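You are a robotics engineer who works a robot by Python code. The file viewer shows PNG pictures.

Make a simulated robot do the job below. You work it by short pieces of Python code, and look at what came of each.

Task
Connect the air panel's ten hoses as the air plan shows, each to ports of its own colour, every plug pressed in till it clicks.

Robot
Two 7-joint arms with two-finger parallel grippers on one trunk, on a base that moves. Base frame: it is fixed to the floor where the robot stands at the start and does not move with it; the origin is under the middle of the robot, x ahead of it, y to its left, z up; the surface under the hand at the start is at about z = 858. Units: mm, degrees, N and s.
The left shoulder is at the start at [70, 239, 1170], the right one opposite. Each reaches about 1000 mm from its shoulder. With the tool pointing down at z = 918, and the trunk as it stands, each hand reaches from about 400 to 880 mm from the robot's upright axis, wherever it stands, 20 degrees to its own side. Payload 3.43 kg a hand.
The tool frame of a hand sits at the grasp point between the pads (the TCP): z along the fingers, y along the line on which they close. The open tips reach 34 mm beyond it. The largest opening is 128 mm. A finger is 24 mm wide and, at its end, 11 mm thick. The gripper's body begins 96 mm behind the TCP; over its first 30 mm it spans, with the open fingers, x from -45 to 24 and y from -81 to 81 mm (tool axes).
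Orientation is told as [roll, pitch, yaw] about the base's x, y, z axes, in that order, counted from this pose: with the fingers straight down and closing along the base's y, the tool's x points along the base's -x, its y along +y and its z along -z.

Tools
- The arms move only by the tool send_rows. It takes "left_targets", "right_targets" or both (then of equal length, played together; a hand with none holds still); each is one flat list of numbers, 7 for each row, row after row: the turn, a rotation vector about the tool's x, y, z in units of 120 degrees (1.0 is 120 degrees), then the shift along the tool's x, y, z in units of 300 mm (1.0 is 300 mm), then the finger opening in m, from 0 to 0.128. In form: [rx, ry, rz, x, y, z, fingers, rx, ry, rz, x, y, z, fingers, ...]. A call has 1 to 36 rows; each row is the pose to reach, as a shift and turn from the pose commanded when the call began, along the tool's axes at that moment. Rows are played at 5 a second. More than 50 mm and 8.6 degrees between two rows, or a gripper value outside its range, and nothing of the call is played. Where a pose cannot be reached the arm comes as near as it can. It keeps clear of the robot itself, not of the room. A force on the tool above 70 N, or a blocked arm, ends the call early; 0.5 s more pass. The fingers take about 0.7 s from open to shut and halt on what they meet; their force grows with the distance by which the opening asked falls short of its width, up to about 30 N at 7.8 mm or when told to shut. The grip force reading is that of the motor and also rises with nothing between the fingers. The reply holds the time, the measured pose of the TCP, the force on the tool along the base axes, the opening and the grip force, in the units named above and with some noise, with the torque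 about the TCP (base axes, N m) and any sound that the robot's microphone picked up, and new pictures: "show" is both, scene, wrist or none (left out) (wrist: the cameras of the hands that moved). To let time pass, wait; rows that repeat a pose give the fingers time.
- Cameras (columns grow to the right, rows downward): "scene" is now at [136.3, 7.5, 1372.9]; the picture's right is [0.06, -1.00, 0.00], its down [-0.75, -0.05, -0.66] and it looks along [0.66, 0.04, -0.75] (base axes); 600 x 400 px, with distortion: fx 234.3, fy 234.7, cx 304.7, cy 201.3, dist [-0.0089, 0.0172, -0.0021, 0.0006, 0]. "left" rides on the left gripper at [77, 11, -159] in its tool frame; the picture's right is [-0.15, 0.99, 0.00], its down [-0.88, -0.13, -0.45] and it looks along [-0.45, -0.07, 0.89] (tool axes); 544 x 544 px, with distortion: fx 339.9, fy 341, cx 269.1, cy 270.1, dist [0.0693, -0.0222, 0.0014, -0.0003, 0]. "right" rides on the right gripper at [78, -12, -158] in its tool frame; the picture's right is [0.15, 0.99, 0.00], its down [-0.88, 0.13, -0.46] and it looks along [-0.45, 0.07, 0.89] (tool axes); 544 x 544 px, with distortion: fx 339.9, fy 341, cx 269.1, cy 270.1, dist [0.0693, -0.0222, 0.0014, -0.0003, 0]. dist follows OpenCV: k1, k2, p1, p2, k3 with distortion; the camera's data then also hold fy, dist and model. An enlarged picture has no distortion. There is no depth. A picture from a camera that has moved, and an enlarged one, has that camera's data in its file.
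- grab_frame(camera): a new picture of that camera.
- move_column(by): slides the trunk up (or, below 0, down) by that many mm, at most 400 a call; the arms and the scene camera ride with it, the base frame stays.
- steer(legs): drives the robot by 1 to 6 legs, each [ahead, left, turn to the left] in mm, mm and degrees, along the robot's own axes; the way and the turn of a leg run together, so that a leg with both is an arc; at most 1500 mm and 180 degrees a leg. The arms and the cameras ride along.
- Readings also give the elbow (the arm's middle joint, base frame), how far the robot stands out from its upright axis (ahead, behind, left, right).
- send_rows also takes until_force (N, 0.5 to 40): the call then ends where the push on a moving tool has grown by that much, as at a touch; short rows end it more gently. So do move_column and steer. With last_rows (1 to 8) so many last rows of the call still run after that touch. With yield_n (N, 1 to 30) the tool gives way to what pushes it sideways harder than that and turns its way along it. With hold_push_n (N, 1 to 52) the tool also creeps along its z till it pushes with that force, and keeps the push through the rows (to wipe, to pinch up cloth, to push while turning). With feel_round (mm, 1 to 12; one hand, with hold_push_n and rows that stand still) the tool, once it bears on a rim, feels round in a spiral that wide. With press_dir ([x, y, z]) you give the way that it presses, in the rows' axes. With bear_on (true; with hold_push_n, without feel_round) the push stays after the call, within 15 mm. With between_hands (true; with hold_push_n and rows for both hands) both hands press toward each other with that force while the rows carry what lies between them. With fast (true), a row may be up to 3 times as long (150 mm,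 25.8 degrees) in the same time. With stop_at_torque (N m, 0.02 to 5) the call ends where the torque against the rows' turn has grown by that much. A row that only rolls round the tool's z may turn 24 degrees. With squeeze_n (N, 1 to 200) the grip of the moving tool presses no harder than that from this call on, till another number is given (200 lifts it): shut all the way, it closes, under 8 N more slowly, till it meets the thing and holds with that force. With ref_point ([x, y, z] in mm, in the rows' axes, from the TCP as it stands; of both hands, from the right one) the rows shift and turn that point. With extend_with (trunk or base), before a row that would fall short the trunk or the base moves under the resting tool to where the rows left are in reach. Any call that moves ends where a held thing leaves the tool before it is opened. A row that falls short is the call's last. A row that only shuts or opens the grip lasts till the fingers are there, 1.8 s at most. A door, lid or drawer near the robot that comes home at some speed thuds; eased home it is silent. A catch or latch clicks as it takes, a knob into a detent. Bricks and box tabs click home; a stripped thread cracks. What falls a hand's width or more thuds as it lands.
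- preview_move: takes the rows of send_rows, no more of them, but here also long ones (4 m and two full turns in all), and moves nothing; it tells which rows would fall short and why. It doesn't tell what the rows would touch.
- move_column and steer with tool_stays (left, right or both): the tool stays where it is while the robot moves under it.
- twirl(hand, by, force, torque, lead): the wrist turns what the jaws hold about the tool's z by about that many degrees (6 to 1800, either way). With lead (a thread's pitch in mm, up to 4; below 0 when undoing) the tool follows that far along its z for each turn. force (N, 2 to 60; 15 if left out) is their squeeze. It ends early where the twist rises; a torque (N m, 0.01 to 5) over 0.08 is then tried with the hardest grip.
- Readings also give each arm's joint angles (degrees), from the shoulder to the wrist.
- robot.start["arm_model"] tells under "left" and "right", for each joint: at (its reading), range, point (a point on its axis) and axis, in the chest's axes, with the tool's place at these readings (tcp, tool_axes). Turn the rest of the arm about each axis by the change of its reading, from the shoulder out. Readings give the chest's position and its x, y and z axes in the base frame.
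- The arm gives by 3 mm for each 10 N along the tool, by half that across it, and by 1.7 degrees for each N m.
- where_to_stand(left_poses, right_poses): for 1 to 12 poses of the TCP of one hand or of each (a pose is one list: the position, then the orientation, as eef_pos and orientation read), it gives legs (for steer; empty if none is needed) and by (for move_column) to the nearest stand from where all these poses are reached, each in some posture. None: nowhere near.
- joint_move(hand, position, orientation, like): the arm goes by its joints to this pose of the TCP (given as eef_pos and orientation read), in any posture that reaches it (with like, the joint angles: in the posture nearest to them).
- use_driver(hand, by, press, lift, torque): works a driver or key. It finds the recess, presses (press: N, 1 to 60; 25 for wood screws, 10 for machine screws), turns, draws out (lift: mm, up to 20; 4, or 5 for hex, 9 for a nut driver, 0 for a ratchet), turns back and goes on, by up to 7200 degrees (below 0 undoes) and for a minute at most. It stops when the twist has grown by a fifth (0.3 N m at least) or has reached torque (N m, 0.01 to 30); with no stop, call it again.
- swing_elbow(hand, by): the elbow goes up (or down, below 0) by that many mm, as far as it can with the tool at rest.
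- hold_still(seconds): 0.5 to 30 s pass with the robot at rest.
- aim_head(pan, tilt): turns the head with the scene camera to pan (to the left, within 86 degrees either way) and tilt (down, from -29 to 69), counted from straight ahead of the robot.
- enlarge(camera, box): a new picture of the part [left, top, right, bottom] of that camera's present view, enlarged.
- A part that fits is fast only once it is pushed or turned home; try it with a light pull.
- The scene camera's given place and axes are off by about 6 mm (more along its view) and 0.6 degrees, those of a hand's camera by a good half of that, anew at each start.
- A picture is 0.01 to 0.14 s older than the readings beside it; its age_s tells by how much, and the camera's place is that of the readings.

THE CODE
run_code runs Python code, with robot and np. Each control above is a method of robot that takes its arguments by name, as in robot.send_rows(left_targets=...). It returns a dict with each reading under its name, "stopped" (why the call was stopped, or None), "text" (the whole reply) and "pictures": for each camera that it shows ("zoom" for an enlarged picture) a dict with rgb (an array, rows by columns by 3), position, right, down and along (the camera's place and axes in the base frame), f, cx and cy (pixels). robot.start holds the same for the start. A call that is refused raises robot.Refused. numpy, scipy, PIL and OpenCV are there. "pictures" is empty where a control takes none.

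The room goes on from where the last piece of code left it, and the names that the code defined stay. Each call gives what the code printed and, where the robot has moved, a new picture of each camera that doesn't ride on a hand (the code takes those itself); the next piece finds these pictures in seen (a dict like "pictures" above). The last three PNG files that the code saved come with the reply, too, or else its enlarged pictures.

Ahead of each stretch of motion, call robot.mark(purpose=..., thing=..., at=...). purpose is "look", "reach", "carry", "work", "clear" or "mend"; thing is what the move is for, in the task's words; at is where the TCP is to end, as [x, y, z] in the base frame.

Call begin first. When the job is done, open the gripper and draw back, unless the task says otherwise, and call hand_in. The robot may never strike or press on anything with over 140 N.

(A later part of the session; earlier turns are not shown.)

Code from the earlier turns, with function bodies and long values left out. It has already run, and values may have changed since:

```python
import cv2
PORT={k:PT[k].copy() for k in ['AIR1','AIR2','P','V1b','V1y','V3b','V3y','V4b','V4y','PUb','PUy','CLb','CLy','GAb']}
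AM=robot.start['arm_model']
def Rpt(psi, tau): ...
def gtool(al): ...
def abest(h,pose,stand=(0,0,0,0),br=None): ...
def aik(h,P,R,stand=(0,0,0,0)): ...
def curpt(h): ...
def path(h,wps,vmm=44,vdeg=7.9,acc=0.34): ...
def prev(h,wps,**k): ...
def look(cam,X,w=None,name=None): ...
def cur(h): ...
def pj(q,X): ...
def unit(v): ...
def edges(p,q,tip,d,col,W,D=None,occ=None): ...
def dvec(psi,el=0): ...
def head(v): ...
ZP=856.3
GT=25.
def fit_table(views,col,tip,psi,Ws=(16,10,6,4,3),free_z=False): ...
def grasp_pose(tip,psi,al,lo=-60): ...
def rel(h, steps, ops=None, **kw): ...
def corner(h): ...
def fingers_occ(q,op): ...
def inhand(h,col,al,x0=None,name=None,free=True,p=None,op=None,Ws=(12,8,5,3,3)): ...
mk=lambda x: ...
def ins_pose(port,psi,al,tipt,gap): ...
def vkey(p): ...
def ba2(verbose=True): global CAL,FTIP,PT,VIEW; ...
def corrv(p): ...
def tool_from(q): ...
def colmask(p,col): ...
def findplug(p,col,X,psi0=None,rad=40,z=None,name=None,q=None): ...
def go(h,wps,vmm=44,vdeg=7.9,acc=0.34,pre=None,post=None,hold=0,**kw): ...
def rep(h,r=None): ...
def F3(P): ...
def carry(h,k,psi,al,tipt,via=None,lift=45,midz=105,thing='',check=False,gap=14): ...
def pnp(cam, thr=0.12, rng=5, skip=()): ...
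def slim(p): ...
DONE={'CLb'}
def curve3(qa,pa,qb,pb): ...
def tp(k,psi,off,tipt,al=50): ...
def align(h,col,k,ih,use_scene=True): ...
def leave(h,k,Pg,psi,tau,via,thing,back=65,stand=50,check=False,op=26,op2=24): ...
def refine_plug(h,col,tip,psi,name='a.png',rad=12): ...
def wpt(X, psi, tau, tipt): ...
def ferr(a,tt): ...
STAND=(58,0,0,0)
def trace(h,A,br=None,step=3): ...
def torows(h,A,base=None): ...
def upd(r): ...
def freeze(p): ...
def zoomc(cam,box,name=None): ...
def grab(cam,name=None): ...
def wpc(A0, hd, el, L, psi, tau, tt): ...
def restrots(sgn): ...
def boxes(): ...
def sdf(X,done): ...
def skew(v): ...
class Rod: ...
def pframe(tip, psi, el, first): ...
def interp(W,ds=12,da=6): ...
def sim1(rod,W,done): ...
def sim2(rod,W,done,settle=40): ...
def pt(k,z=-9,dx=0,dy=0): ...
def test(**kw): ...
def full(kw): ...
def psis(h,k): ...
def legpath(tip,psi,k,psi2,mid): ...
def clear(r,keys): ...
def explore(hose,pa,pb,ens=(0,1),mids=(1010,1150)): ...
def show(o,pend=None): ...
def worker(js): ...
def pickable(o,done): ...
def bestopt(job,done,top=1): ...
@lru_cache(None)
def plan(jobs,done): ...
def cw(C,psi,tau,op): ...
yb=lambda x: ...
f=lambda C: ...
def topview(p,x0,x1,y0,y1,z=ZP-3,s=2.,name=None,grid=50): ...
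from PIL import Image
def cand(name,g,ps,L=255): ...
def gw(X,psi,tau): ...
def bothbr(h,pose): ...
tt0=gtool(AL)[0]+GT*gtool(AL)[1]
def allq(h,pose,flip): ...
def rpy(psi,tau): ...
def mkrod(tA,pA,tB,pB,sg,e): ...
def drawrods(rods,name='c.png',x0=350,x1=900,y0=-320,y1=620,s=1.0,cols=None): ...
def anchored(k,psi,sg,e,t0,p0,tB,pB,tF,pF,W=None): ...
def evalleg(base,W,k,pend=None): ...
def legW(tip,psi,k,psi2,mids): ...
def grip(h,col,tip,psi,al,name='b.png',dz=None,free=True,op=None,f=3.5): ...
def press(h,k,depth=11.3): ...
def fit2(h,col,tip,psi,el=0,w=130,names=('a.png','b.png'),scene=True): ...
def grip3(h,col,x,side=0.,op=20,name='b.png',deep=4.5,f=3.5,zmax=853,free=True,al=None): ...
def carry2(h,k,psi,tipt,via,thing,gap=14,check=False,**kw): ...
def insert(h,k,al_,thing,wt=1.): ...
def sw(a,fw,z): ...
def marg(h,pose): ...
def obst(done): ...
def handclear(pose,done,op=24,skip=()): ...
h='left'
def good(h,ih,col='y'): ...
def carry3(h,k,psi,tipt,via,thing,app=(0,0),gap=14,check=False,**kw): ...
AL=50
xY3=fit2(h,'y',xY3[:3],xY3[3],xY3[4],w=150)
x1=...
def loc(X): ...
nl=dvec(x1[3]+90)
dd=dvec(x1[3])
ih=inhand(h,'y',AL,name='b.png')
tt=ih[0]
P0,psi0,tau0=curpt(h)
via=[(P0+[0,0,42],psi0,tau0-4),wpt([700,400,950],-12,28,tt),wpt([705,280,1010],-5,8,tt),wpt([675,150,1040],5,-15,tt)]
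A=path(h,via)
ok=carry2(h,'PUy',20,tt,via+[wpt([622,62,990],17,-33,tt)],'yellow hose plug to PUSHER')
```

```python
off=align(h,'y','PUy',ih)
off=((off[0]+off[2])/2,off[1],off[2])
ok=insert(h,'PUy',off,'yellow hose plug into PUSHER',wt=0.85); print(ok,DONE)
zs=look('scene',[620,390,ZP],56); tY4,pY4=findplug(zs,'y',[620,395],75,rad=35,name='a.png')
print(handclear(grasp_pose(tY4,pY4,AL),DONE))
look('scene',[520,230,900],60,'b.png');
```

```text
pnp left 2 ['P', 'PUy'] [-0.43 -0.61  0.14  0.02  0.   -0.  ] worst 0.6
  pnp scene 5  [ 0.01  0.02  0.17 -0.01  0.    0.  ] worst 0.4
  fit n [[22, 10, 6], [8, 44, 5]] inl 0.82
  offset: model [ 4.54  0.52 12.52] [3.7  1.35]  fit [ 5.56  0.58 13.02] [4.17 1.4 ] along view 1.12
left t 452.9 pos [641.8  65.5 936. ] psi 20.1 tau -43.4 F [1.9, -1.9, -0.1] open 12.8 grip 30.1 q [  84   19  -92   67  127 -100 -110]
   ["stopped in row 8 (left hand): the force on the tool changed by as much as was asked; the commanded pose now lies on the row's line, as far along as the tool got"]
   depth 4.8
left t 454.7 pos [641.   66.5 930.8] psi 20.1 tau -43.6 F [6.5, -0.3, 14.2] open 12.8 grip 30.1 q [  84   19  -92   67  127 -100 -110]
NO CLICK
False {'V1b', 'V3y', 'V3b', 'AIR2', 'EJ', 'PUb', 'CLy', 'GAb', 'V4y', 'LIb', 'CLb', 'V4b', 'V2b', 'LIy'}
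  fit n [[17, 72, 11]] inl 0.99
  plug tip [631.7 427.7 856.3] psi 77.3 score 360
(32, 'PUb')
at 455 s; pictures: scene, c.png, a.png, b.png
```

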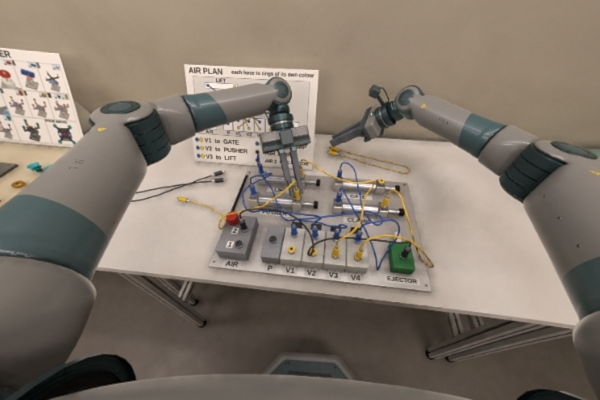

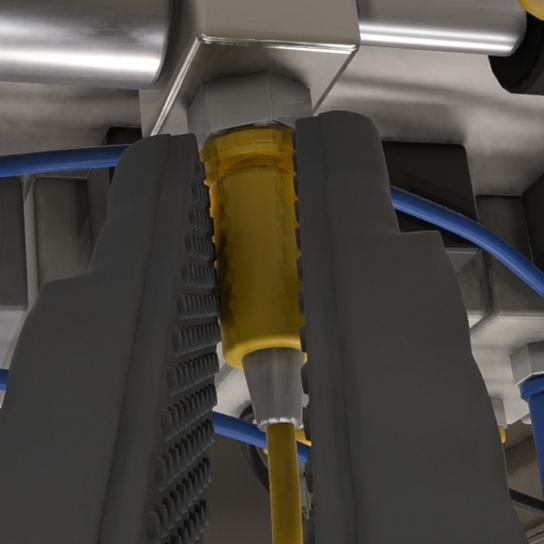

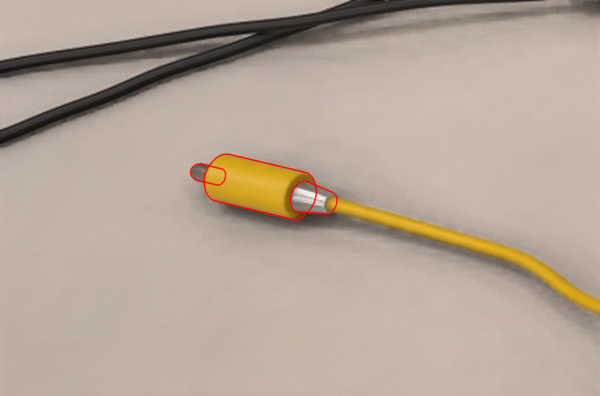

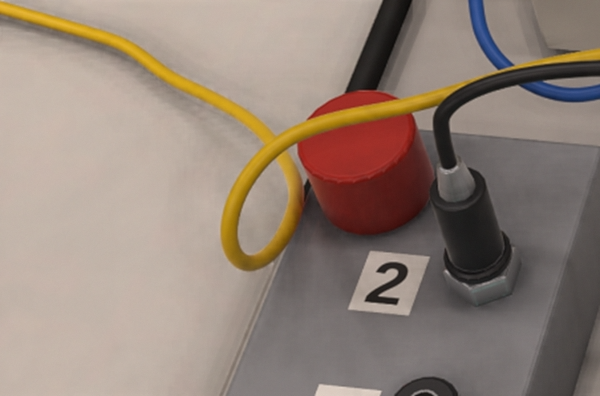

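```python
look('scene',PORT['PUy']+[0,0,10],36,'a.png'); look(h,PORT['PUy']+[0,0,2],60,'b.png'); look('scene',PORT['LIy']+[0,0,10],36,'c.png');
```

```text
at 455 s; pictures: a.png, b.png, c.png
```

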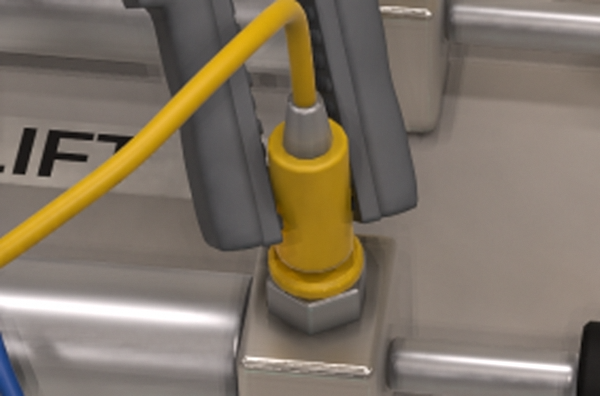

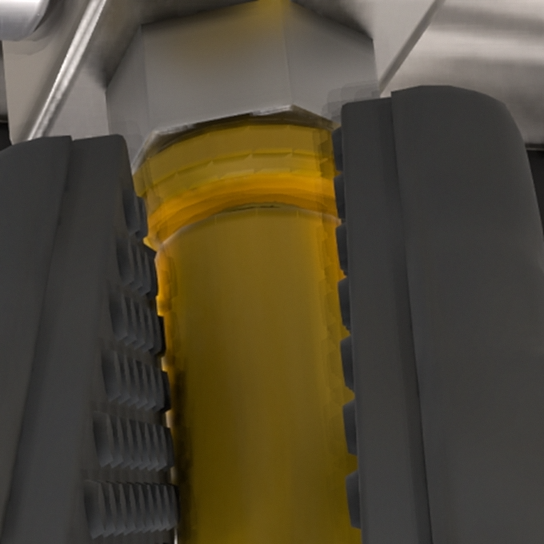

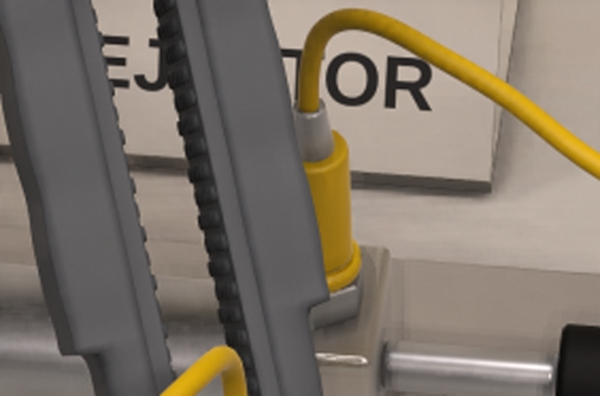

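```python
robot.mark(purpose='mend',thing='yellow hose plug in PUSHER, grip it higher',at=F3(cur(h)[0]+[0,0,4]))
r=rel(h,[[0,0,2.5],[0,0,5],[0,0,5.5]])
z0=cur(h)[0][2]
r=rel(h,[[0,0,0],[0,0,2.5],[0,0,5],[0,0,5],[0,0,5]],ops=[19,19,19,19,0])
print(cur(h)[0][2]-z0); ih=inhand(h,'y',AL,name='b.png',x0=[1,0,0,0,3])
robot.mark(purpose='work',thing='yellow hose plug into PUSHER',at=F3(cur(h)[0]-[0,0,1]))
if ih[2][0]>-1.5: ok=press(h,'PUy',depth=9.7); print(ok)
```

```text
left t 455.4 pos [641.2  66.2 932.8] psi 20.3 tau -43.5 F [6.0, -1.5, 5.5] open 12.8 grip 30.2 q [  84   20  -92   68  126 -100 -110]
left t 458.1 pos [637.9  63.6 935.5] psi 19.9 tau -43.4 F [1.7, -0.5, 2.6] open 12.8 grip 30.2 q [  84   19  -92   68  126 -100 -109]
2.7627646483960007
  fit n [[8, 6, 9]] inl 0.89
  in hand: along -0.02 side -0.25 up 3.88 yaw 0.52 pitch 12.88 tip [11.62 -0.25 46.78]
left t 460.2 pos [639.5  63.8 934.4] psi 19.7 tau -43.9 F [-0.5, -1.9, 2.0] open 12.8 grip 30.0 q [  84   19  -91   67  126 -101 -110]
   ["stopped in row 6 (left hand): the force on the tool changed by as much as was asked; the commanded pose now lies on the row's line, as far along as the tool got"]
NO CLICK
False
at 460 s; pictures: scene, b.png, c.png
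```

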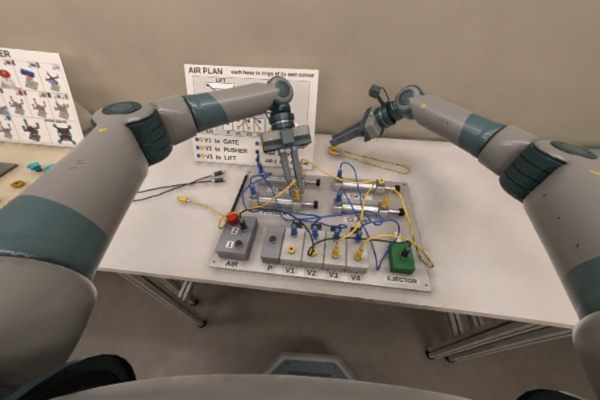

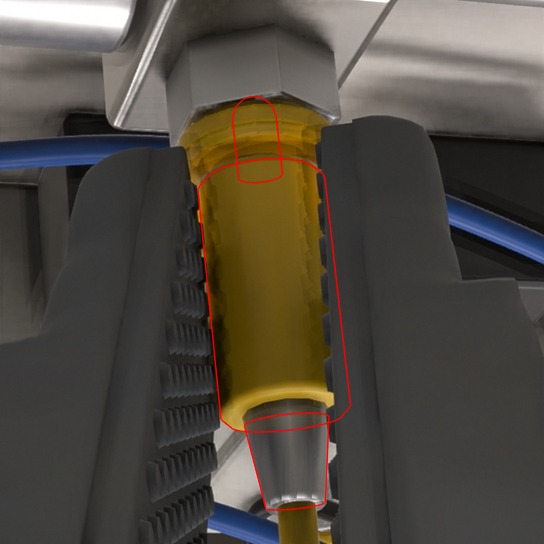

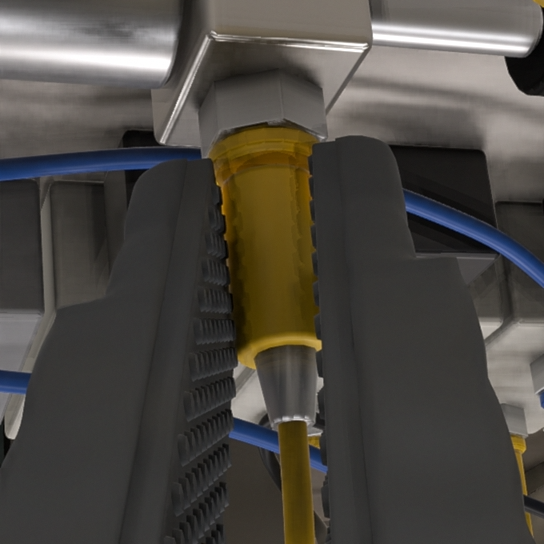

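```python
def rect(cam,k,name=None,w=34):
    p=look(cam,PORT[k]+[0,0,14],w); q=corrv(p); v=q['position']-PORT[k]; hd=unit(np.r_[v[:2],0]); lat=np.cross([0,0,1.],hd)
    zs_=np.arange(42,-22,-.125); ls=np.arange(-14,14,.125); Z,Lq=np.meshgrid(zs_,ls,indexing='ij')
    X=PORT[k]+Z[...,None]*np.array([0,0,1.])+Lq[...,None]*lat+7*hd
    U=pj(q,X).astype(np.float32); im=cv2.remap(p['rgb'],U[...,0],U[...,1],cv2.INTER_CUBIC)
    for z in range(-20,41,5): cv2.line(im,(0,int((42-z)*8)),(14 if z%10==0 else 7,int((42-z)*8)),(255,0,0),1)
    cv2.putText(im,k,(20,16),0,.55,(255,0,0),2); return im
pnp('scene')
ims=[rect('scene',k) for k in ('PUy','CLy','CLb','PUb','GAb','V3y')]
Image.fromarray(np.hstack(ims)).save('a.png')
r=robot.hold_still(seconds=0.5); print(r['text'][:900])
```

```text
pnp scene 4  [-0.02 -0.01  0.14 -0.   -0.    0.  ] worst 0.2
time: 460.7
left_eef_pos: [636.1, 64.3, 936.6]
left_orientation: [-0.1, -43.6, -160.1]
left_force: [1.1, -1.2, 1.6]
left_mean force: [-0.58, -1.22, 2.3]
left_wrist_torque: [-0.12, 0.02, 0.06]
left_opening: 12.8
left_grip_force: 30.2
left_joint angles: [83.6, 19.2, -90.9, 67.5, 126.2, -100.8, -109.6]
left_elbow: [540.0, 346.5, 1142.0]
right_eef_pos: [870.7, -70.6, 927.5]
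right_orientation: [-0.1, 50.1, -107.4]
right_force: [-0.2, 0.5, 0.4]
right_mean force: [-0.22, -0.01, 0.1]
right_wrist_torque: [0.0, -0.01, -0.03]
right_opening: 19.9
right_grip_force: 0.1
right_joint angles: [76.2, 26.7, -79.1, 61.2, -65.1, 51.7, -53.3]
right_elbow: [513.0, -405.6, 1105.0]
trunk travel left (down, up): [-671.0, 269.0]
robot x, y, heading: [58.5, 2.4, -0.1]
stands out: [859.0, 299.0, 423.0, 483.0]
chest position: [62.8, 0.7, 1189.1]
chest axes: [[1.0, 0.0, -0.0052], [0.0, 1.0, 0.0006], [0.0052, -0.0006,
at 461 s; pictures: scene, a.png
```

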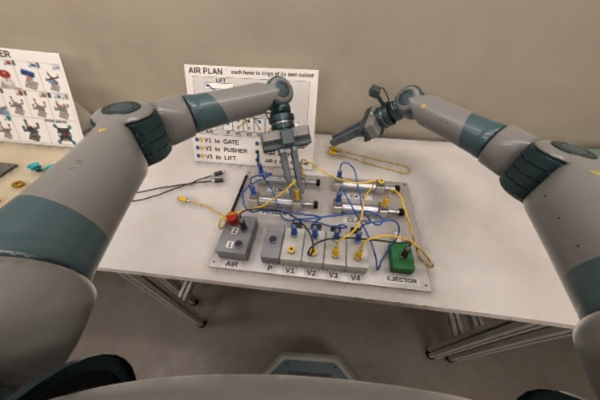

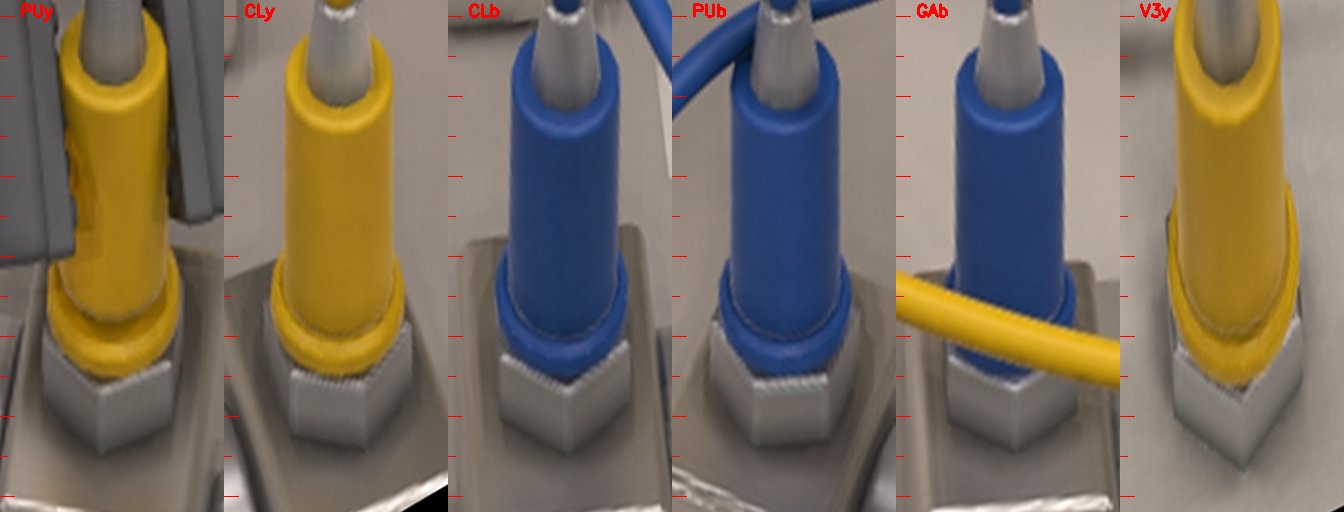

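```python
r=rel(h,[np.array([0,0,-z]) for z in (2.5,5,7,8.5,10,11.2,12.4,13.5)],until_force=30); print(r['text'][-300:] if 'heard' in r['text'] else 'no sound')
ims=[rect('scene',k) for k in ('PUy','CLy')]
Image.fromarray(np.hstack(ims)).save('a.png'); look(h,PORT['PUy']+[0,0,14],130,'c.png');
```

```text
left t 462.6 pos [638.1  63.5 934.6] psi 20.0 tau -44.3 F [-0.1, 2.0, 32.4] open 12.8 grip 29.7 q [  83   19  -90   66  126 -101 -110]
no sound
at 463 s; pictures: scene, a.png, c.png
```

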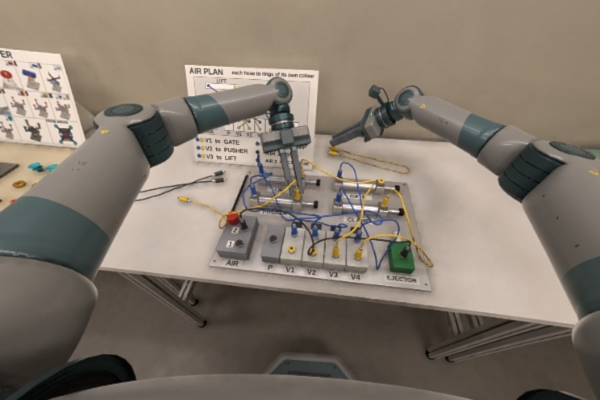

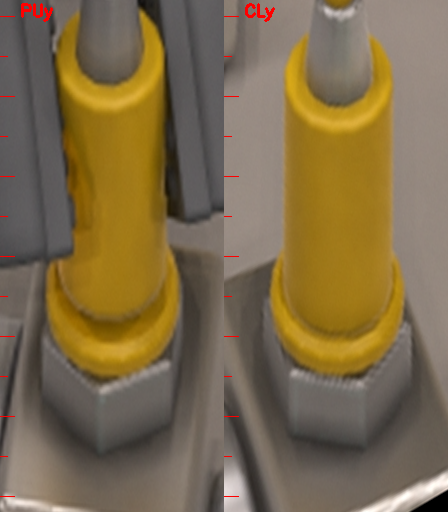

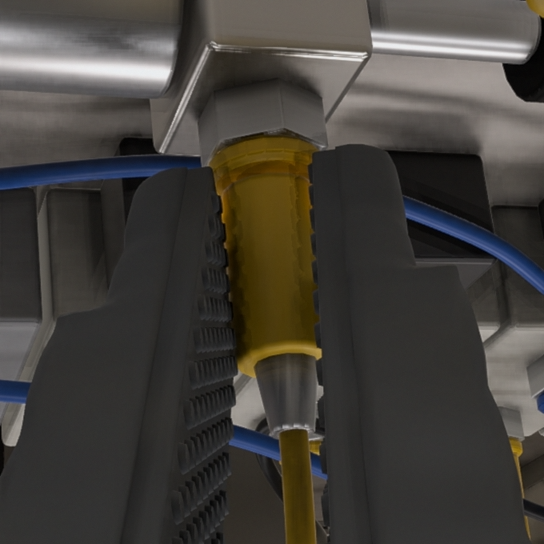

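```python
robot.mark(purpose='mend',thing='yellow hose plug in PUSHER, grip it higher',at=F3(cur(h)[0]+[2,1,5]))
r=rel(h,[[0,0,5],[0,0,10],[0,0,13.8],[0,0,13.8]])
dh=dvec(20)
r=rel(h,[[0,0,0],np.array([0,0,2.5])+dh*1,np.array([0,0,5])+dh*2,np.array([0,0,5])+dh*2],ops=[21,21,21,21])
print(r['text'][-120:])
ims=[rect('scene',k) for k in ('PUy','CLy')]
Image.fromarray(np.hstack(ims)).save('a.png'); zh=look(h,PORT['PUy']+[0,0,12],100,'c.png');
```

```text
left t 463.5 pos [638.3  63.8 934.5] psi 20.2 tau -43.6 F [0.2, -2.0, 1.4] open 12.8 grip 29.4 q [  83   20  -90   68  126 -101 -109]
left t 464.8 pos [639.   65.8 940. ] psi 20.3 tau -43.5 F [0.3, -0.8, -0.1] open 20.7 grip 0.0 q [  84   20  -90   68  126 -101 -109]
1189.7]
chest axes: [[1.0, 0.0001, -0.0052], [-0.0001, 1.0, 0.0003], [0.0052, -0.0003, 1.0]]
head pan, tilt: [3.6, 48.7]
at 465 s; pictures: scene, a.png, c.png
```

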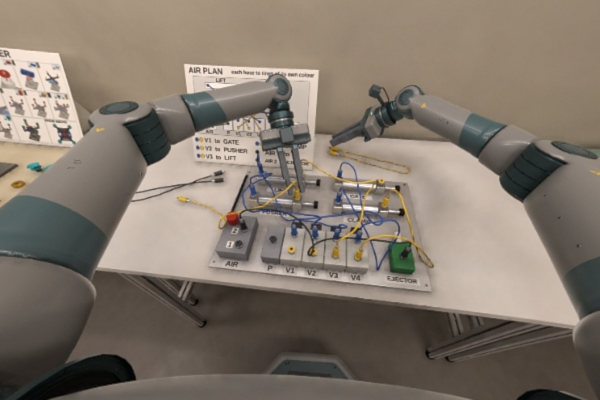

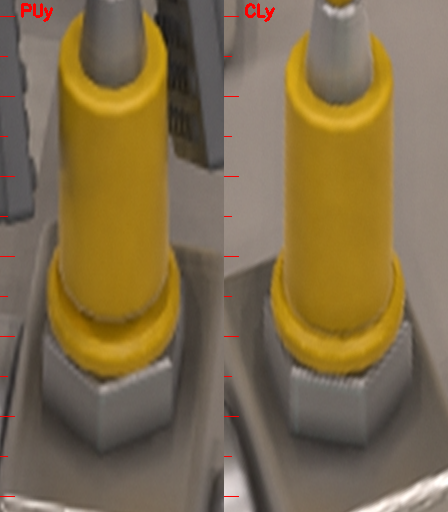

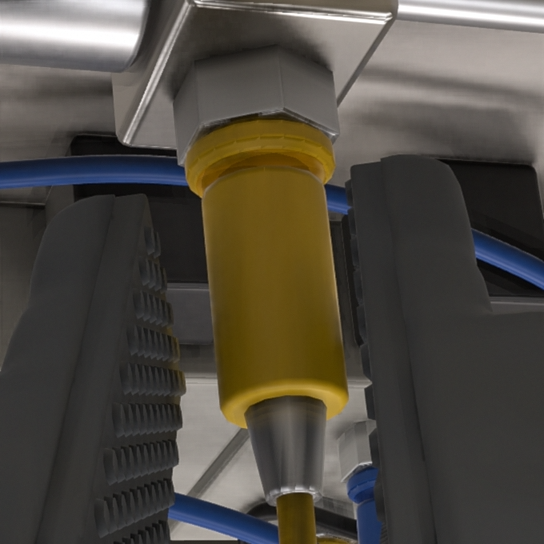

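```python
pnp(h); zh=look(h,PORT['PUy']+[0,0,12],100); qh=corrv(zh); Pt,Rt=tool_from(qh); g,d,up=gtool(AL)
T=Rt.T@(PORT['PUy']+[0,0,-7]-Pt)-(g+GT*d); print('along',T@d,'side',T[1],'up',T@up)
sh=Rt[:,1]*T[1]; sh[2]=0
r=rel(h,[sh*.5,sh,sh,sh],ops=[21,21,21,0])
robot.mark(purpose='work',thing='yellow hose plug into PUSHER',at=F3(cur(h)[0]-[0,0,2]))
r=rel(h,[np.array([0,0,-z]) for z in (2,4,6,7.5,9,10.5,12)],until_force=28); print(r['text'][-200:] if 'heard' in r['text'] else 'no sound')
ims=[rect('scene',k) for k in ('PUy','CLy')]
Image.fromarray(np.hstack(ims)).save('a.png'); look(h,PORT['PUy']+[0,0,12],100,'c.png');
```

```text
pnp left 1 ['P'] [-0.01 -0.56  0.03  0.02 -0.    0.  ] worst 0.6
along 1.5252439167623146 side 1.2483552904427864 up 3.99054120140348
left t 465.8 pos [640.5  64.9 939.8] psi 20.2 tau -43.5 F [-0.8, 1.2, -0.4] open 12.8 grip 29.9 q [  84   19  -90   68  126 -101 -109]
left t 467.8 pos [641.3  64.  938.7] psi 19.9 tau -44.4 F [-0.6, 3.2, 25.4] open 12.7 grip 30.4 q [  83   19  -91   66  126 -102 -110]
   ['heard: snap']

stands out: [858.0, 299.0, 419.0, 481.0]
chest position: [59.8, 0.2, 1192.6]
chest axes: [[1.0, 0.0001, -0.003], [-0.0001, 1.0, 0.0002], [0.003, -0.0002, 1.0]]
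head pan, tilt: [3.6, 48.7]
heard: snap
at 468 s; pictures: scene, a.png, c.png
```

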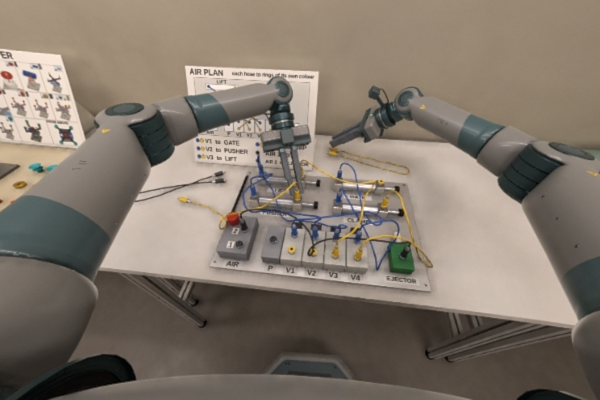

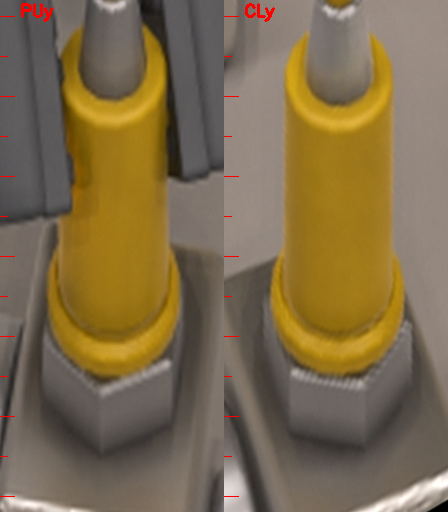

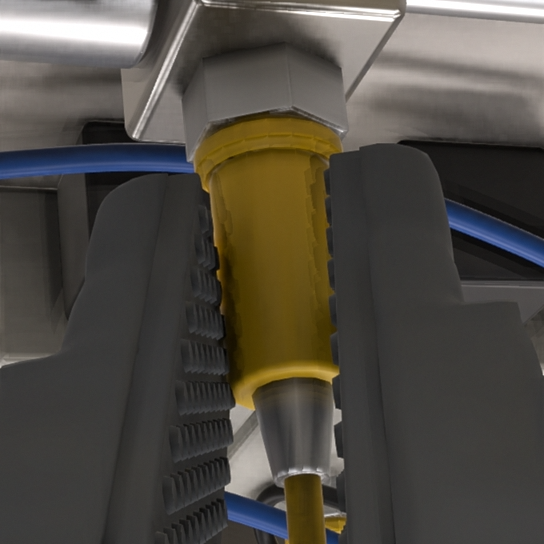

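```python
r=rel(h,[[0,0,4],[0,0,8],[0,0,11.5],[0,0,11.5]]); Fz=r[h+'_force'][2]
if Fz>-1.5: u=(Fz+3)/2.4; r=rel(h,[[0,0,u*.5],[0,0,u],[0,0,u]])
DONE.add('PUy')
Image.fromarray(np.hstack([rect('scene',k) for k in ('PUy','CLy')])).save('c.png')
zs=look('scene',[625,405,ZP],56); tY4,pY4=findplug(zs,'y',[626,405],77,rad=20)
Pg,psi,tau=grasp_pose(tY4,pY4,AL,lo=-100); print(handclear((Pg,psi,tau),DONE),marg(h,(Pg,psi,tau)))
wp=leave(h,'PUy',Pg,psi,tau,[(np.array([660,215,1085.]),50,-5),(Pg+[5,-10,135],73,36)],'yellow hose second plug',stand=50)
tip2,psi2,el=refine_plug(h,'y',tY4,pY4)
zoomc('scene',[240,180,380,273],'b.png');
```

```text
left t 468.8 pos [639.9  64.1 938.1] psi 20.0 tau -43.2 F [1.6, 0.6, 0.1] open 12.7 grip 29.7 q [  84   19  -91   68  126 -101 -109]
left t 469.4 pos [639.4  64.2 938.8] psi 19.9 tau -42.8 F [1.9, 0.0, -1.3] open 12.7 grip 29.4 q [  84   19  -90   68  125 -100 -109]
  fit n [[17, 72, 9]] inl 0.99
  plug tip [632.2 427.5 856.3] psi 76.2 score 362
(31, 'PUb') 14
18 rows: every row is in reach
left t 474.1 pos [622.7 384.4 931.6] psi 76.3 tau 49.9 F [-0.1, 0.3, -0.8] open 24.7 grip 0.0 q [ 101   40 -123  117   64 -109  -26]
   err [ 0.9 -1.   0.2]
  fit n [[22, 73, 15]] inl 1.00
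  plug tip [634.1 429.7 856.3] psi 76.4 score 365
  refined [634.1 429.6  76.4] z 856.6 free fit z 855.9 el 0.0
at 474 s; pictures: scene, c.png, a.png, b.png
```

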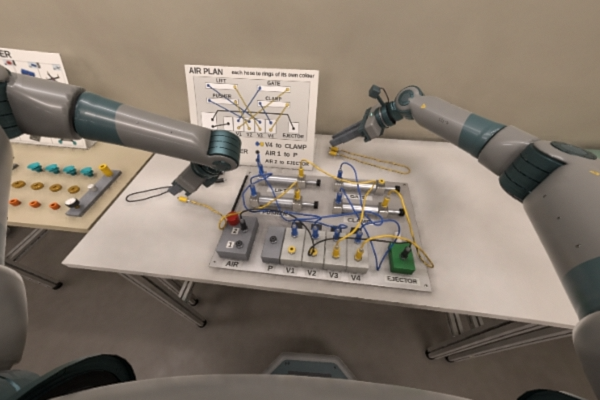

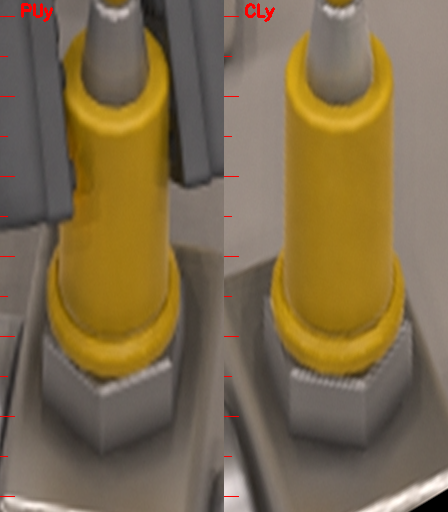

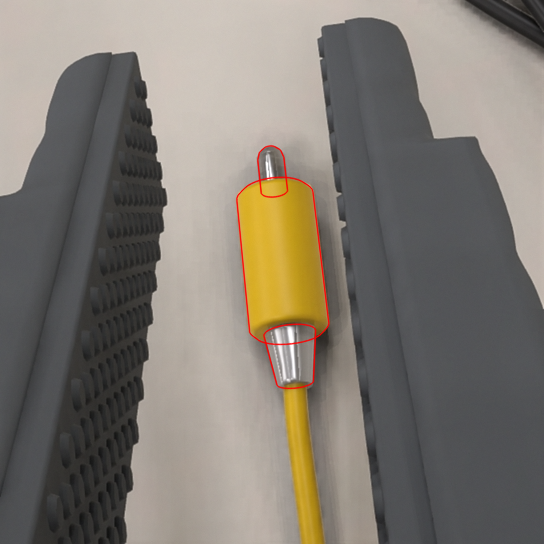

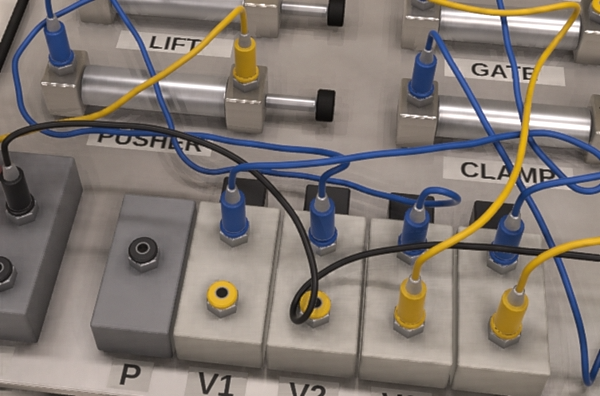

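```python
ih=grip3(h,'y',np.r_[tip2-1.2*dvec(psi2),psi2,0],op=22,deep=5)
ok=ih is not None and good(h,ih,'y'); print(ok)
if ok:
    tt=ih[0]; P0,psi0,tau0=curpt(h); V=PORT['V2y']
    wp=[(P0+[0,3,40],psi0,tau0-4),wpt([605,385,1000],78,22,tt),wpt([545,215,1195],80,0,tt),wpt([455,10,1070],82,-30,tt),wpt(V+[-12,-18,75],82,-38,tt),wpt(V+[-12,-18,42],82,-40,tt)]
    r=prev(h,wp)
    if 'every row' in r['text']:
        robot.mark(purpose='carry',thing='yellow hose plug to V2',at=F3(wp[-1][0])); go(h,wp,hold=1)
        pnp(h); pnp('scene')
        zh=look(h,V+[5,0,22],200,'a.png'); zs=look('scene',V+[5,0,18],56,'b.png'); zoomc('scene',[200,130,450,296],'c.png')
```

```text
left t 477.2 pos [622.1 387.2 882. ] psi 76.3 tau 49.6 F [-0.8, -0.5, 0.4] open 22.7 grip 0.0 q [  96   38 -125  115   60 -105  -23]
   ["stopped in row 6 (left hand): the force on the tool changed by as much as was asked; the commanded pose now lies on the row's line, as far along as the tool got"]
   err [-1.3  1.4  5.3]
corner [626.4 404.8 850.8]
left t 478.3 pos [622.1 387.2 881.9] psi 76.3 tau 49.6 F [0.6, -0.2, -0.5] open 12.7 grip 30.2 q [  96   38 -125  115   60 -105  -24]
  fit n [[20, 10, 7]] inl 1.00
  in hand: along 0.57 side 0.15 up 0.34 yaw 0.36 pitch 0.49 tip [ 9.3   0.15 49.51]
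True
21 rows: every row is in reach
left t 483.1 pos [441.3   9.  982.4] psi 82.1 tau -39.6 F [1.2, -1.2, -0.3] open 12.6 grip 30.4 q [  97   40 -103  139   86  -40    1]
   err [-1.  -2.3 -4.4]
  pnp left 2 ['V1y', 'V2y'] [-0.4  -1.18 -0.83  0.02 -0.   -0.01] worst 1.2
  pnp scene 4  [ 0.03 -0.02  0.08 -0.    0.    0.01] worst 0.1
at 483 s; pictures: scene, a.png, b.png, c.png
```

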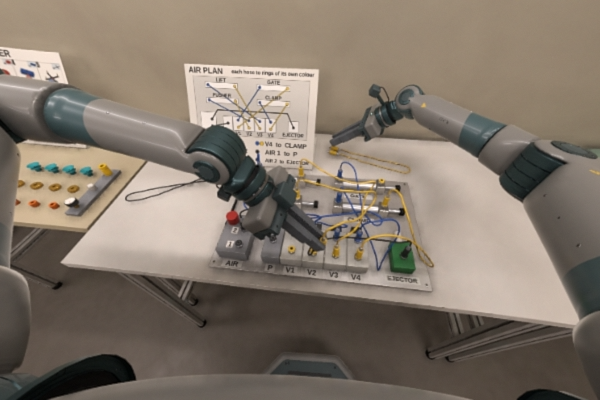

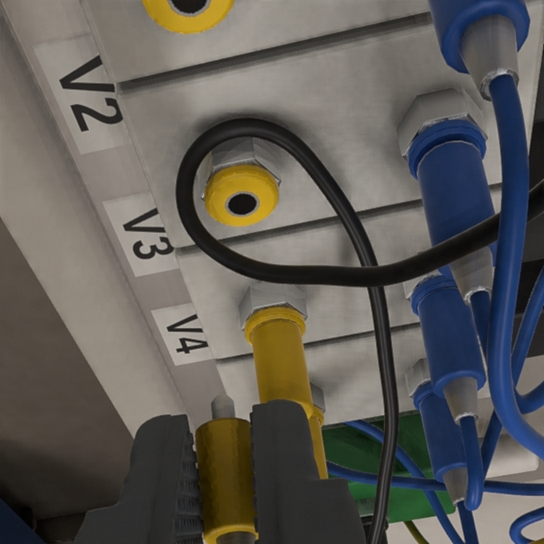

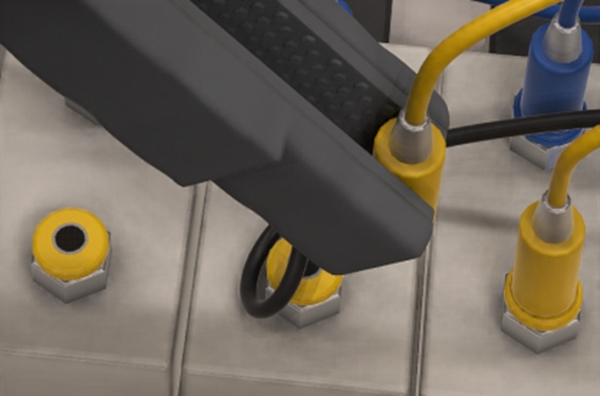

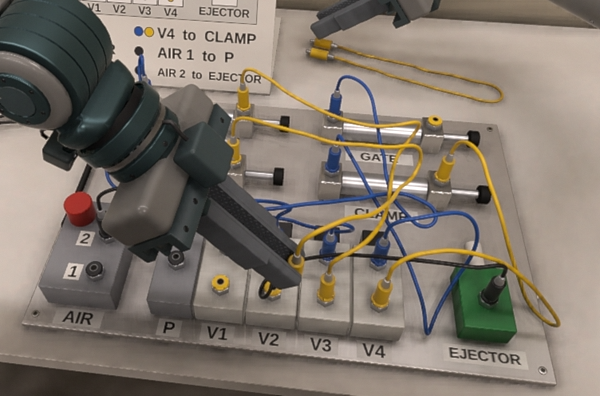

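```python
Pt,Rt=cur(h); print(Pt+Rt@tt-V)
wp=[wpt(V+[-11,-17,16],82,-40,tt),wpt(V+[-8,-12,7.5],82,-40,tt),wpt(V+[0,1,7],82,-40,tt)]
robot.mark(purpose='carry',thing='yellow hose plug to V2, easing the black hose aside',at=F3(wp[-1][0]))
r=go(h,wp,vmm=8,until_force=5,hold=1)
off=align(h,'y','V2y',ih); look(h,V+[5,0,12],200,'c.png');
```

```text
[-12.9 -20.   37.4]
left t 485.8 pos [455.6  30.  952.9] psi 82.2 tau -40.2 F [-0.3, 0.0, 0.8] open 12.6 grip 30.6 q [  94   44 -106  137   87  -39   -7]
   err [ 1.3 -0.3  1.2]
  pnp left 2 ['P', 'V1y'] [-1.21 -1.65 -1.43  0.02 -0.02 -0.01] worst 1.6
  pnp scene 4  [ 0.05  0.05  0.11 -0.01  0.    0.01] worst 0.3
  fit n [[10, 11, 7], [0, 39, 1]] inl 0.99
  offset: model [1.   3.79 7.7 ] [0.49 0.29]  fit [0.46 3.02 7.19] [-0.34  0.45] along view -1.01
at 486 s; pictures: scene, a.png, b.png, c.png
```

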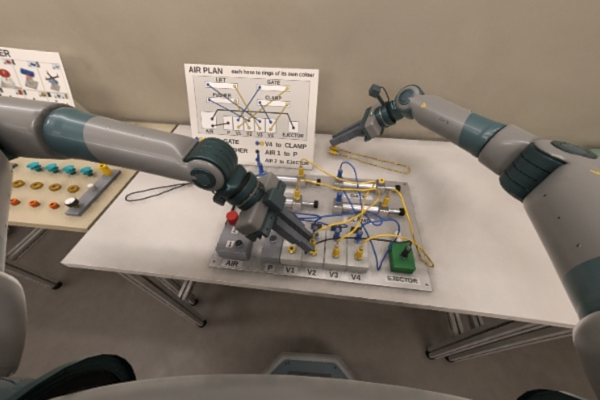

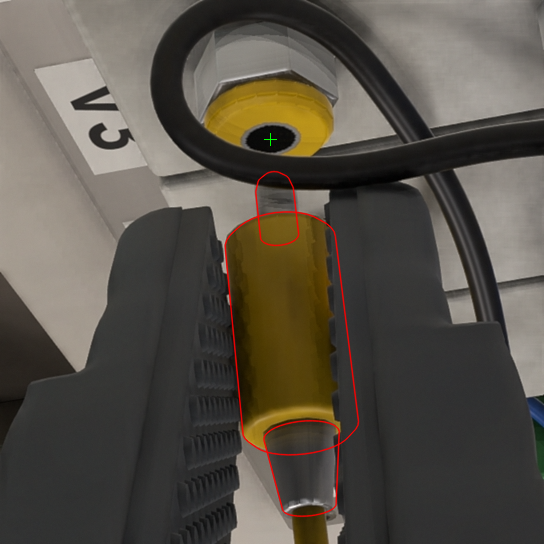

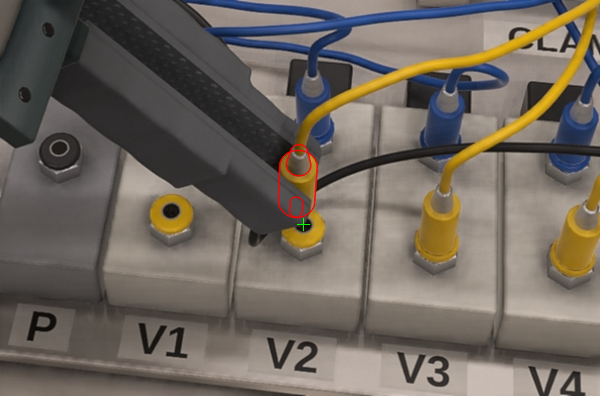

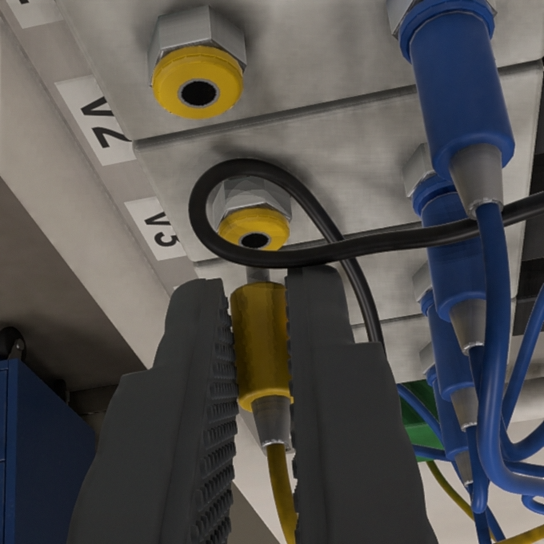

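```python
off=(off[0]*.6+off[2]*.4,off[1],off[2])
ok=insert(h,'V2y',off,'yellow hose plug into V2'); print(ok,DONE)
look('scene',PORT['V2y']+[0,10,15],50,'b.png');
```

```text
left t 487.8 pos [454.6  28.7 940.5] psi 82.2 tau -40.3 F [1.8, 0.5, 5.3] open 12.6 grip 30.1 q [  92   43 -107  136   83  -38   -6]
   depth 5.0
left t 489.6 pos [453.3  28.8 934.1] psi 82.2 tau -40.7 F [1.2, 5.8, 19.2] open 12.6 grip 29.9 q [  91   43 -107  136   82  -38   -6]
   ['heard: snap']
left t 490.5 pos [454.9  27.4 935. ] psi 82.2 tau -39.8 F [1.1, 2.0, -5.4] open 12.6 grip 30.4 q [  92   43 -107  136   83  -39   -5]
True {'V1b', 'V2y', 'V3y', 'PUy', 'V3b', 'AIR2', 'EJ', 'PUb', 'CLy', 'GAb', 'V4y', 'LIb', 'CLb', 'V4b', 'V2b', 'LIy'}
at 490 s; pictures: scene, c.png, b.png
```

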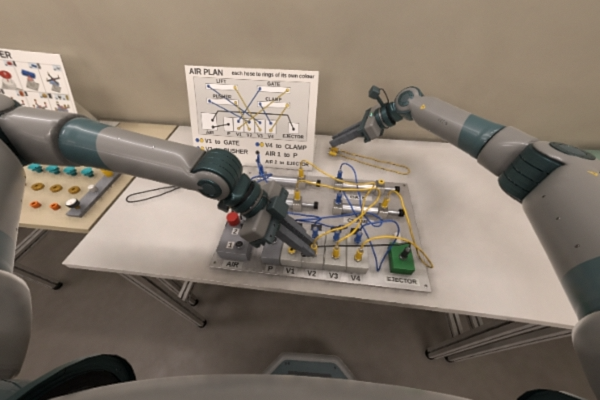

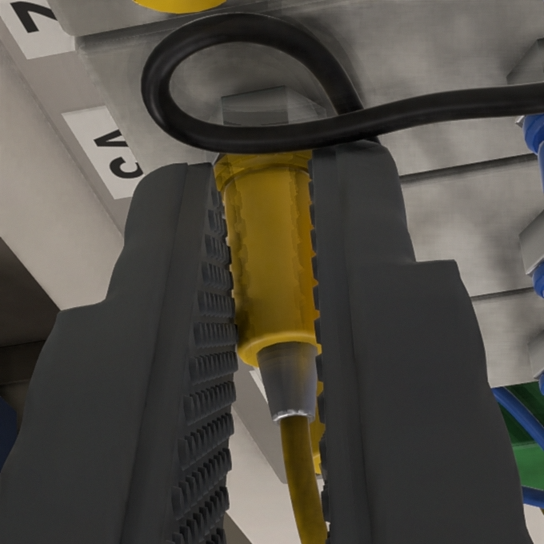

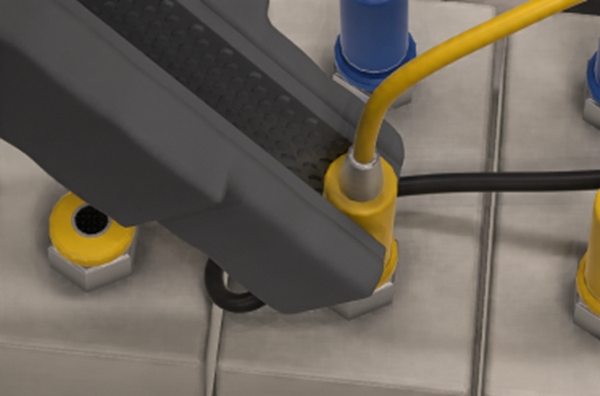

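```python
for X,ps in (((908,-37),72),((915,-22),68),((882,-31),73),((860,-40),55),((830,-60),30),((850,-10),70)):
    pose=grasp_pose(np.r_[X,ZP],ps,AL,lo=-100); print(X,ps,abest('left',pose,STAND,br=-1))
print('V1y right',[(ps,marg('right',ins_pose(PORT['V1y'],ps,AL,tt0,0)),handclear(ins_pose(PORT['V1y'],ps,AL,tt0,-9),DONE,op=12.5,skip=('V1y',))) for ps in (-125,-110,-93,-50,-3,20)])
print('GAy right',[(ps,marg('right',ins_pose(PORT['GAy'],ps,AL,tt0,0)),handclear(ins_pose(PORT['GAy'],ps,AL,tt0,-9),DONE,op=24,skip=('GAy',))[0]) for ps in (-110,-90,-70,-40,0,30,60,100,140,180,210,240)])
zs=look('scene',[730,330,ZP],56); 
tK1,pK1=findplug(zs,'k',[716,325],-72,rad=15,name='a.png'); tK2,pK2=findplug(zs,'k',[750,338],-62,rad=15,name='b.png')
```

```text
(908, -37) 72 (-50, None)
(915, -22) 68 (-50, None)
(882, -31) 73 (-50, None)
(860, -40) 55 (-50, None)
(830, -60) 30 (-50, None)
(850, -10) 70 (-50, None)
V1y right [(-125, -6, (0, 'V2y')), (-110, -2, (2, 'V2y')), (-93, 5, (5, 'V2y')), (-50, 29, (2, 'V1b')), (-3, 32, (3, 'V1b')), (20, 22, (-4, 'V1b'))]
GAy right [(-110, 27, 17), (-90, 52, 20), (-70, 42, 16), (-40, 23, 15), (0, 6, 16), (30, 7, 18), (60, 13, 16), (100, 20, 16), (140, 26, 18), (180, 14, 16), (210, 18, 16), (240, 10, 16)]
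  fit n [[0, 3, 7]] inl 0.92
  plug tip [700.4 307.6 856.3] psi -96.6 score 169
  fit n [[9, 43, 6]] inl 0.52
  plug tip [749.5 332.3 856.3] psi -104.7 score 202
at 490 s; pictures: a.png, b.png
```

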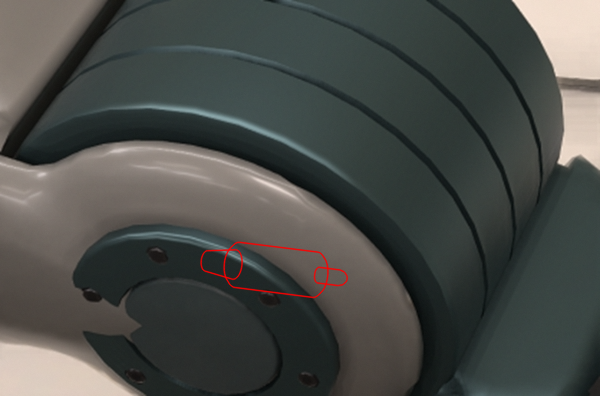

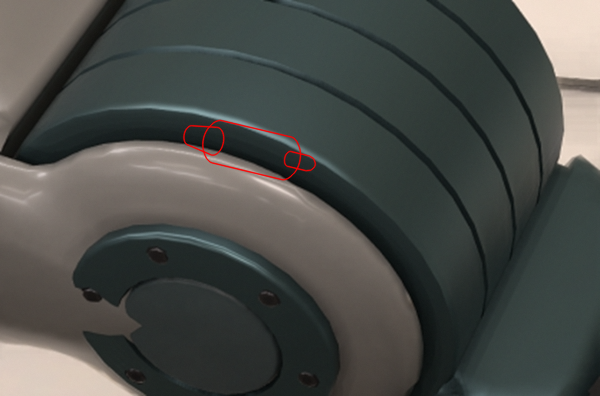

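```python
for al in (56,60,64):
    t=gtool(al)[0]+GT*gtool(al)[1]
    print(al,'pick',marg('right',grasp_pose(np.r_[912,-30,ZP],70,al)),[(ps,marg('right',ins_pose(PORT['V1y'],ps,al,t,0)),handclear(ins_pose(PORT['V1y'],ps,al,t,-9),DONE,op=12.5,skip=('V1y',))[0],handclear(ins_pose(PORT['V1y'],ps,al,t,-9),DONE,op=20,skip=('V1y',))[0]) for ps in (-70,-60,-50,-40,-20,-3)])
tK1,pK1=np.r_[718,301,ZP],-80; tK2,pK2=np.r_[757,316,ZP],-63
def allbr(h,pose):
    r=aik(h,pose[0],Rpt(pose[1],pose[2]),STAND)
    if r is None: return None
    Q,el=r; rg=np.array(AM[h]['range']); M=np.minimum(Q-rg[:,0],rg[:,1]-Q).min(1); out=[]
    for m in ((Q[:,5]<0)&(Q[:,6]<0),(Q[:,5]<0)&(Q[:,6]>=0),(Q[:,5]>0)&(Q[:,6]<0),(Q[:,5]>0)&(Q[:,6]>=0)):
        m=m&(Q[:,1]<100)&(el[:,2]>1010)&(Q[:,0]>0)
        if m.any(): j=np.argmax(np.where(m,M,-999)); out.append((round(M[j]),np.round(Q[j]).astype(int).tolist()))
    return out
for nm,t,p in (('K1',tK1,pK1),('K2',tK2,pK2)):
    for al in (50,40): print(nm,al,allbr('left',grasp_pose(t,p,al)))
for k in ('P','AIR1'):
    for ps in (-70,-30,0,45,75): print(k,ps,allbr('left',ins_pose(PORT[k],ps,AL,tt0,0)))
```

```text
56 pick 31 [(-70, 17, 5, 5), (-60, 22, 3, 2), (-50, 27, 2, 0), (-40, 32, -1, -3), (-20, 39, 2, 2), (-3, 33, 6, 8)]
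60 pick 31 [(-70, 17, 8, 8), (-60, 22, 5, 4), (-50, 26, 3, 0), (-40, 30, 1, -1), (-20, 39, 5, 5), (-3, 33, 8, 10)]
64 pick 30 [(-70, 16, 11, 8), (-60, 21, 7, 4), (-50, 25, 4, 1), (-40, 29, 2, 1), (-20, 36, 8, 8), (-3, 33, 11, 13)]
K1 50 [(44, [55, 57, -56, 79, 119, -71, 108]), (56, [76, 61, -90, 79, -43, 59, -82])]
K1 40 [(48, [70, 59, -75, 83, 116, -66, 114]), (54, [79, 60, -89, 83, -57, 61, -69])]
K2 50 [(49, [55, 61, -59, 85, 114, -55, 123]), (59, [55, 61, -59, 85, -66, 55, -57])]
K2 40 [(44, [83, 61, -96, 86, 119, -48, 128]), (58, [68, 60, -74, 86, -72, 57, -48])]
P -70 [(16, [107, 4, -116, 107, 117, -98, -156]), (-3, [133, -21, -150, 107, 148, -64, 173]), (2, [130, -17, -145, 107, -38, 68, -1]), (23, [112, 1, -122, 107, -60, 92, 20])]
P -30 [(24, [107, 13, -120, 98, 132, -91, -139]), (-16, [129, -16, -163, 98, 173, -69, 180]), (-16, [129, -16, -163, 98, -7, 69, 0]), (24, [107, 13, -120, 98, -48, 91, 41])]
P 0 [(28, [100, 26, -112, 100, 134, -87, -116]), (-13, [126, -36, 160, 100, -141, -81, 158]), (-13, [126, -36, 160, 100, 39, 81, -22]), (30, [103, 25, -116, 100, -44, 85, 61])]
P 45 [(30, [74, 46, -75, 114, 118, -82, -69]), (-6, [125, -29, 152, 114, -118, -82, 171]), (-6, [125, -29, 152, 114, 62, 82, -9]), (30, [74, 46, -75, 114, -62, 82, 111])]
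P 75 [(16, [57, 52, -55, 128, 102, -75, -37]), (-4, [127, -25, 151, 128, -101, -78, 176]), (-4, [127, -25, 151, 128, 79, 78, -4]), (16, [57, 52, -55, 128, -78, 75, 143])]
AIR1 -70 [(17, [109, 14, -119, 119, 114, -96, -155]), (-6, [134, -12, -152, 119, 138, -59, 178]), (-5, [134, -12, -152, 119, -42, 59, -2]), (22, [112, 12, -122, 119, -65, 93, 23])]
AIR1 -30 [(24, [110, 23, -123, 108, 129, -90, -140]), (-17, [131, -38, 164, 108, -157, -67, 138]), (-17, [131, -38, 164, 108, 23, 67, -42]), (24, [110, 23, -123, 108, -51, 90, 40])]
AIR1 0 [(28, [106, 35, -119, 107, 134, -86, -121]), (-9, [126, -31, 156, 107, -145, -75, 150]), (-9, [126, -31, 156, 107, 35, 75, -30]), (28, [106, 35, -119, 107, -46, 86, 59])]
AIR1 45 [(27, [70, 56, -70, 117, 120, -87, -75]), (1, [124, -21, 146, 117, -125, -79, 163]), (1, [124, -21, 146, 117, 55, 79, -17]), (27, [70, 56, -70, 117, -60, 87, 105])]
AIR1 75 [(15, [42, 60, -36, 129, 107, -83, -45]), (4, [123, -19, 140, 129, -108, -81, 168]), (4, [123, -19, 140, 129, 72, 81, -12]), (15, [42, 60, -36, 129, -73, 83, 135])]
at 490 s; pictures: none, as the robot has not moved
```

```python
Pg,psi,tau=grasp_pose(tK1,pK1,AL,lo=0); print(psi,handclear((Pg,psi,tau),DONE))
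wp=leave(h,'V2y',Pg,psi,tau,[(np.array([545,200,1090.]),135,-12),(np.array([670,340,1050.]),225,25),(Pg+[0,3,100],272,45)],'black hose plug',stand=50,op=20,op2=22)
zh=look(h,tK1-22*dvec(pK1),240,'b.png'); zoomc('scene',[200,130,450,296],'c.png');
```

```text
280 (121, 'box7')
32 rows: every row is in reach
left t 498.8 pos [711.1 340.9 933.8] psi 279.8 tau 50.2 F [0.2, -1.0, 0.5] open 21.8 grip 0.0 q [  92   61 -109   82  147  -56   95]
   err [ 0.6 -2.7  2.4]
at 499 s; pictures: scene, b.png, c.png
```

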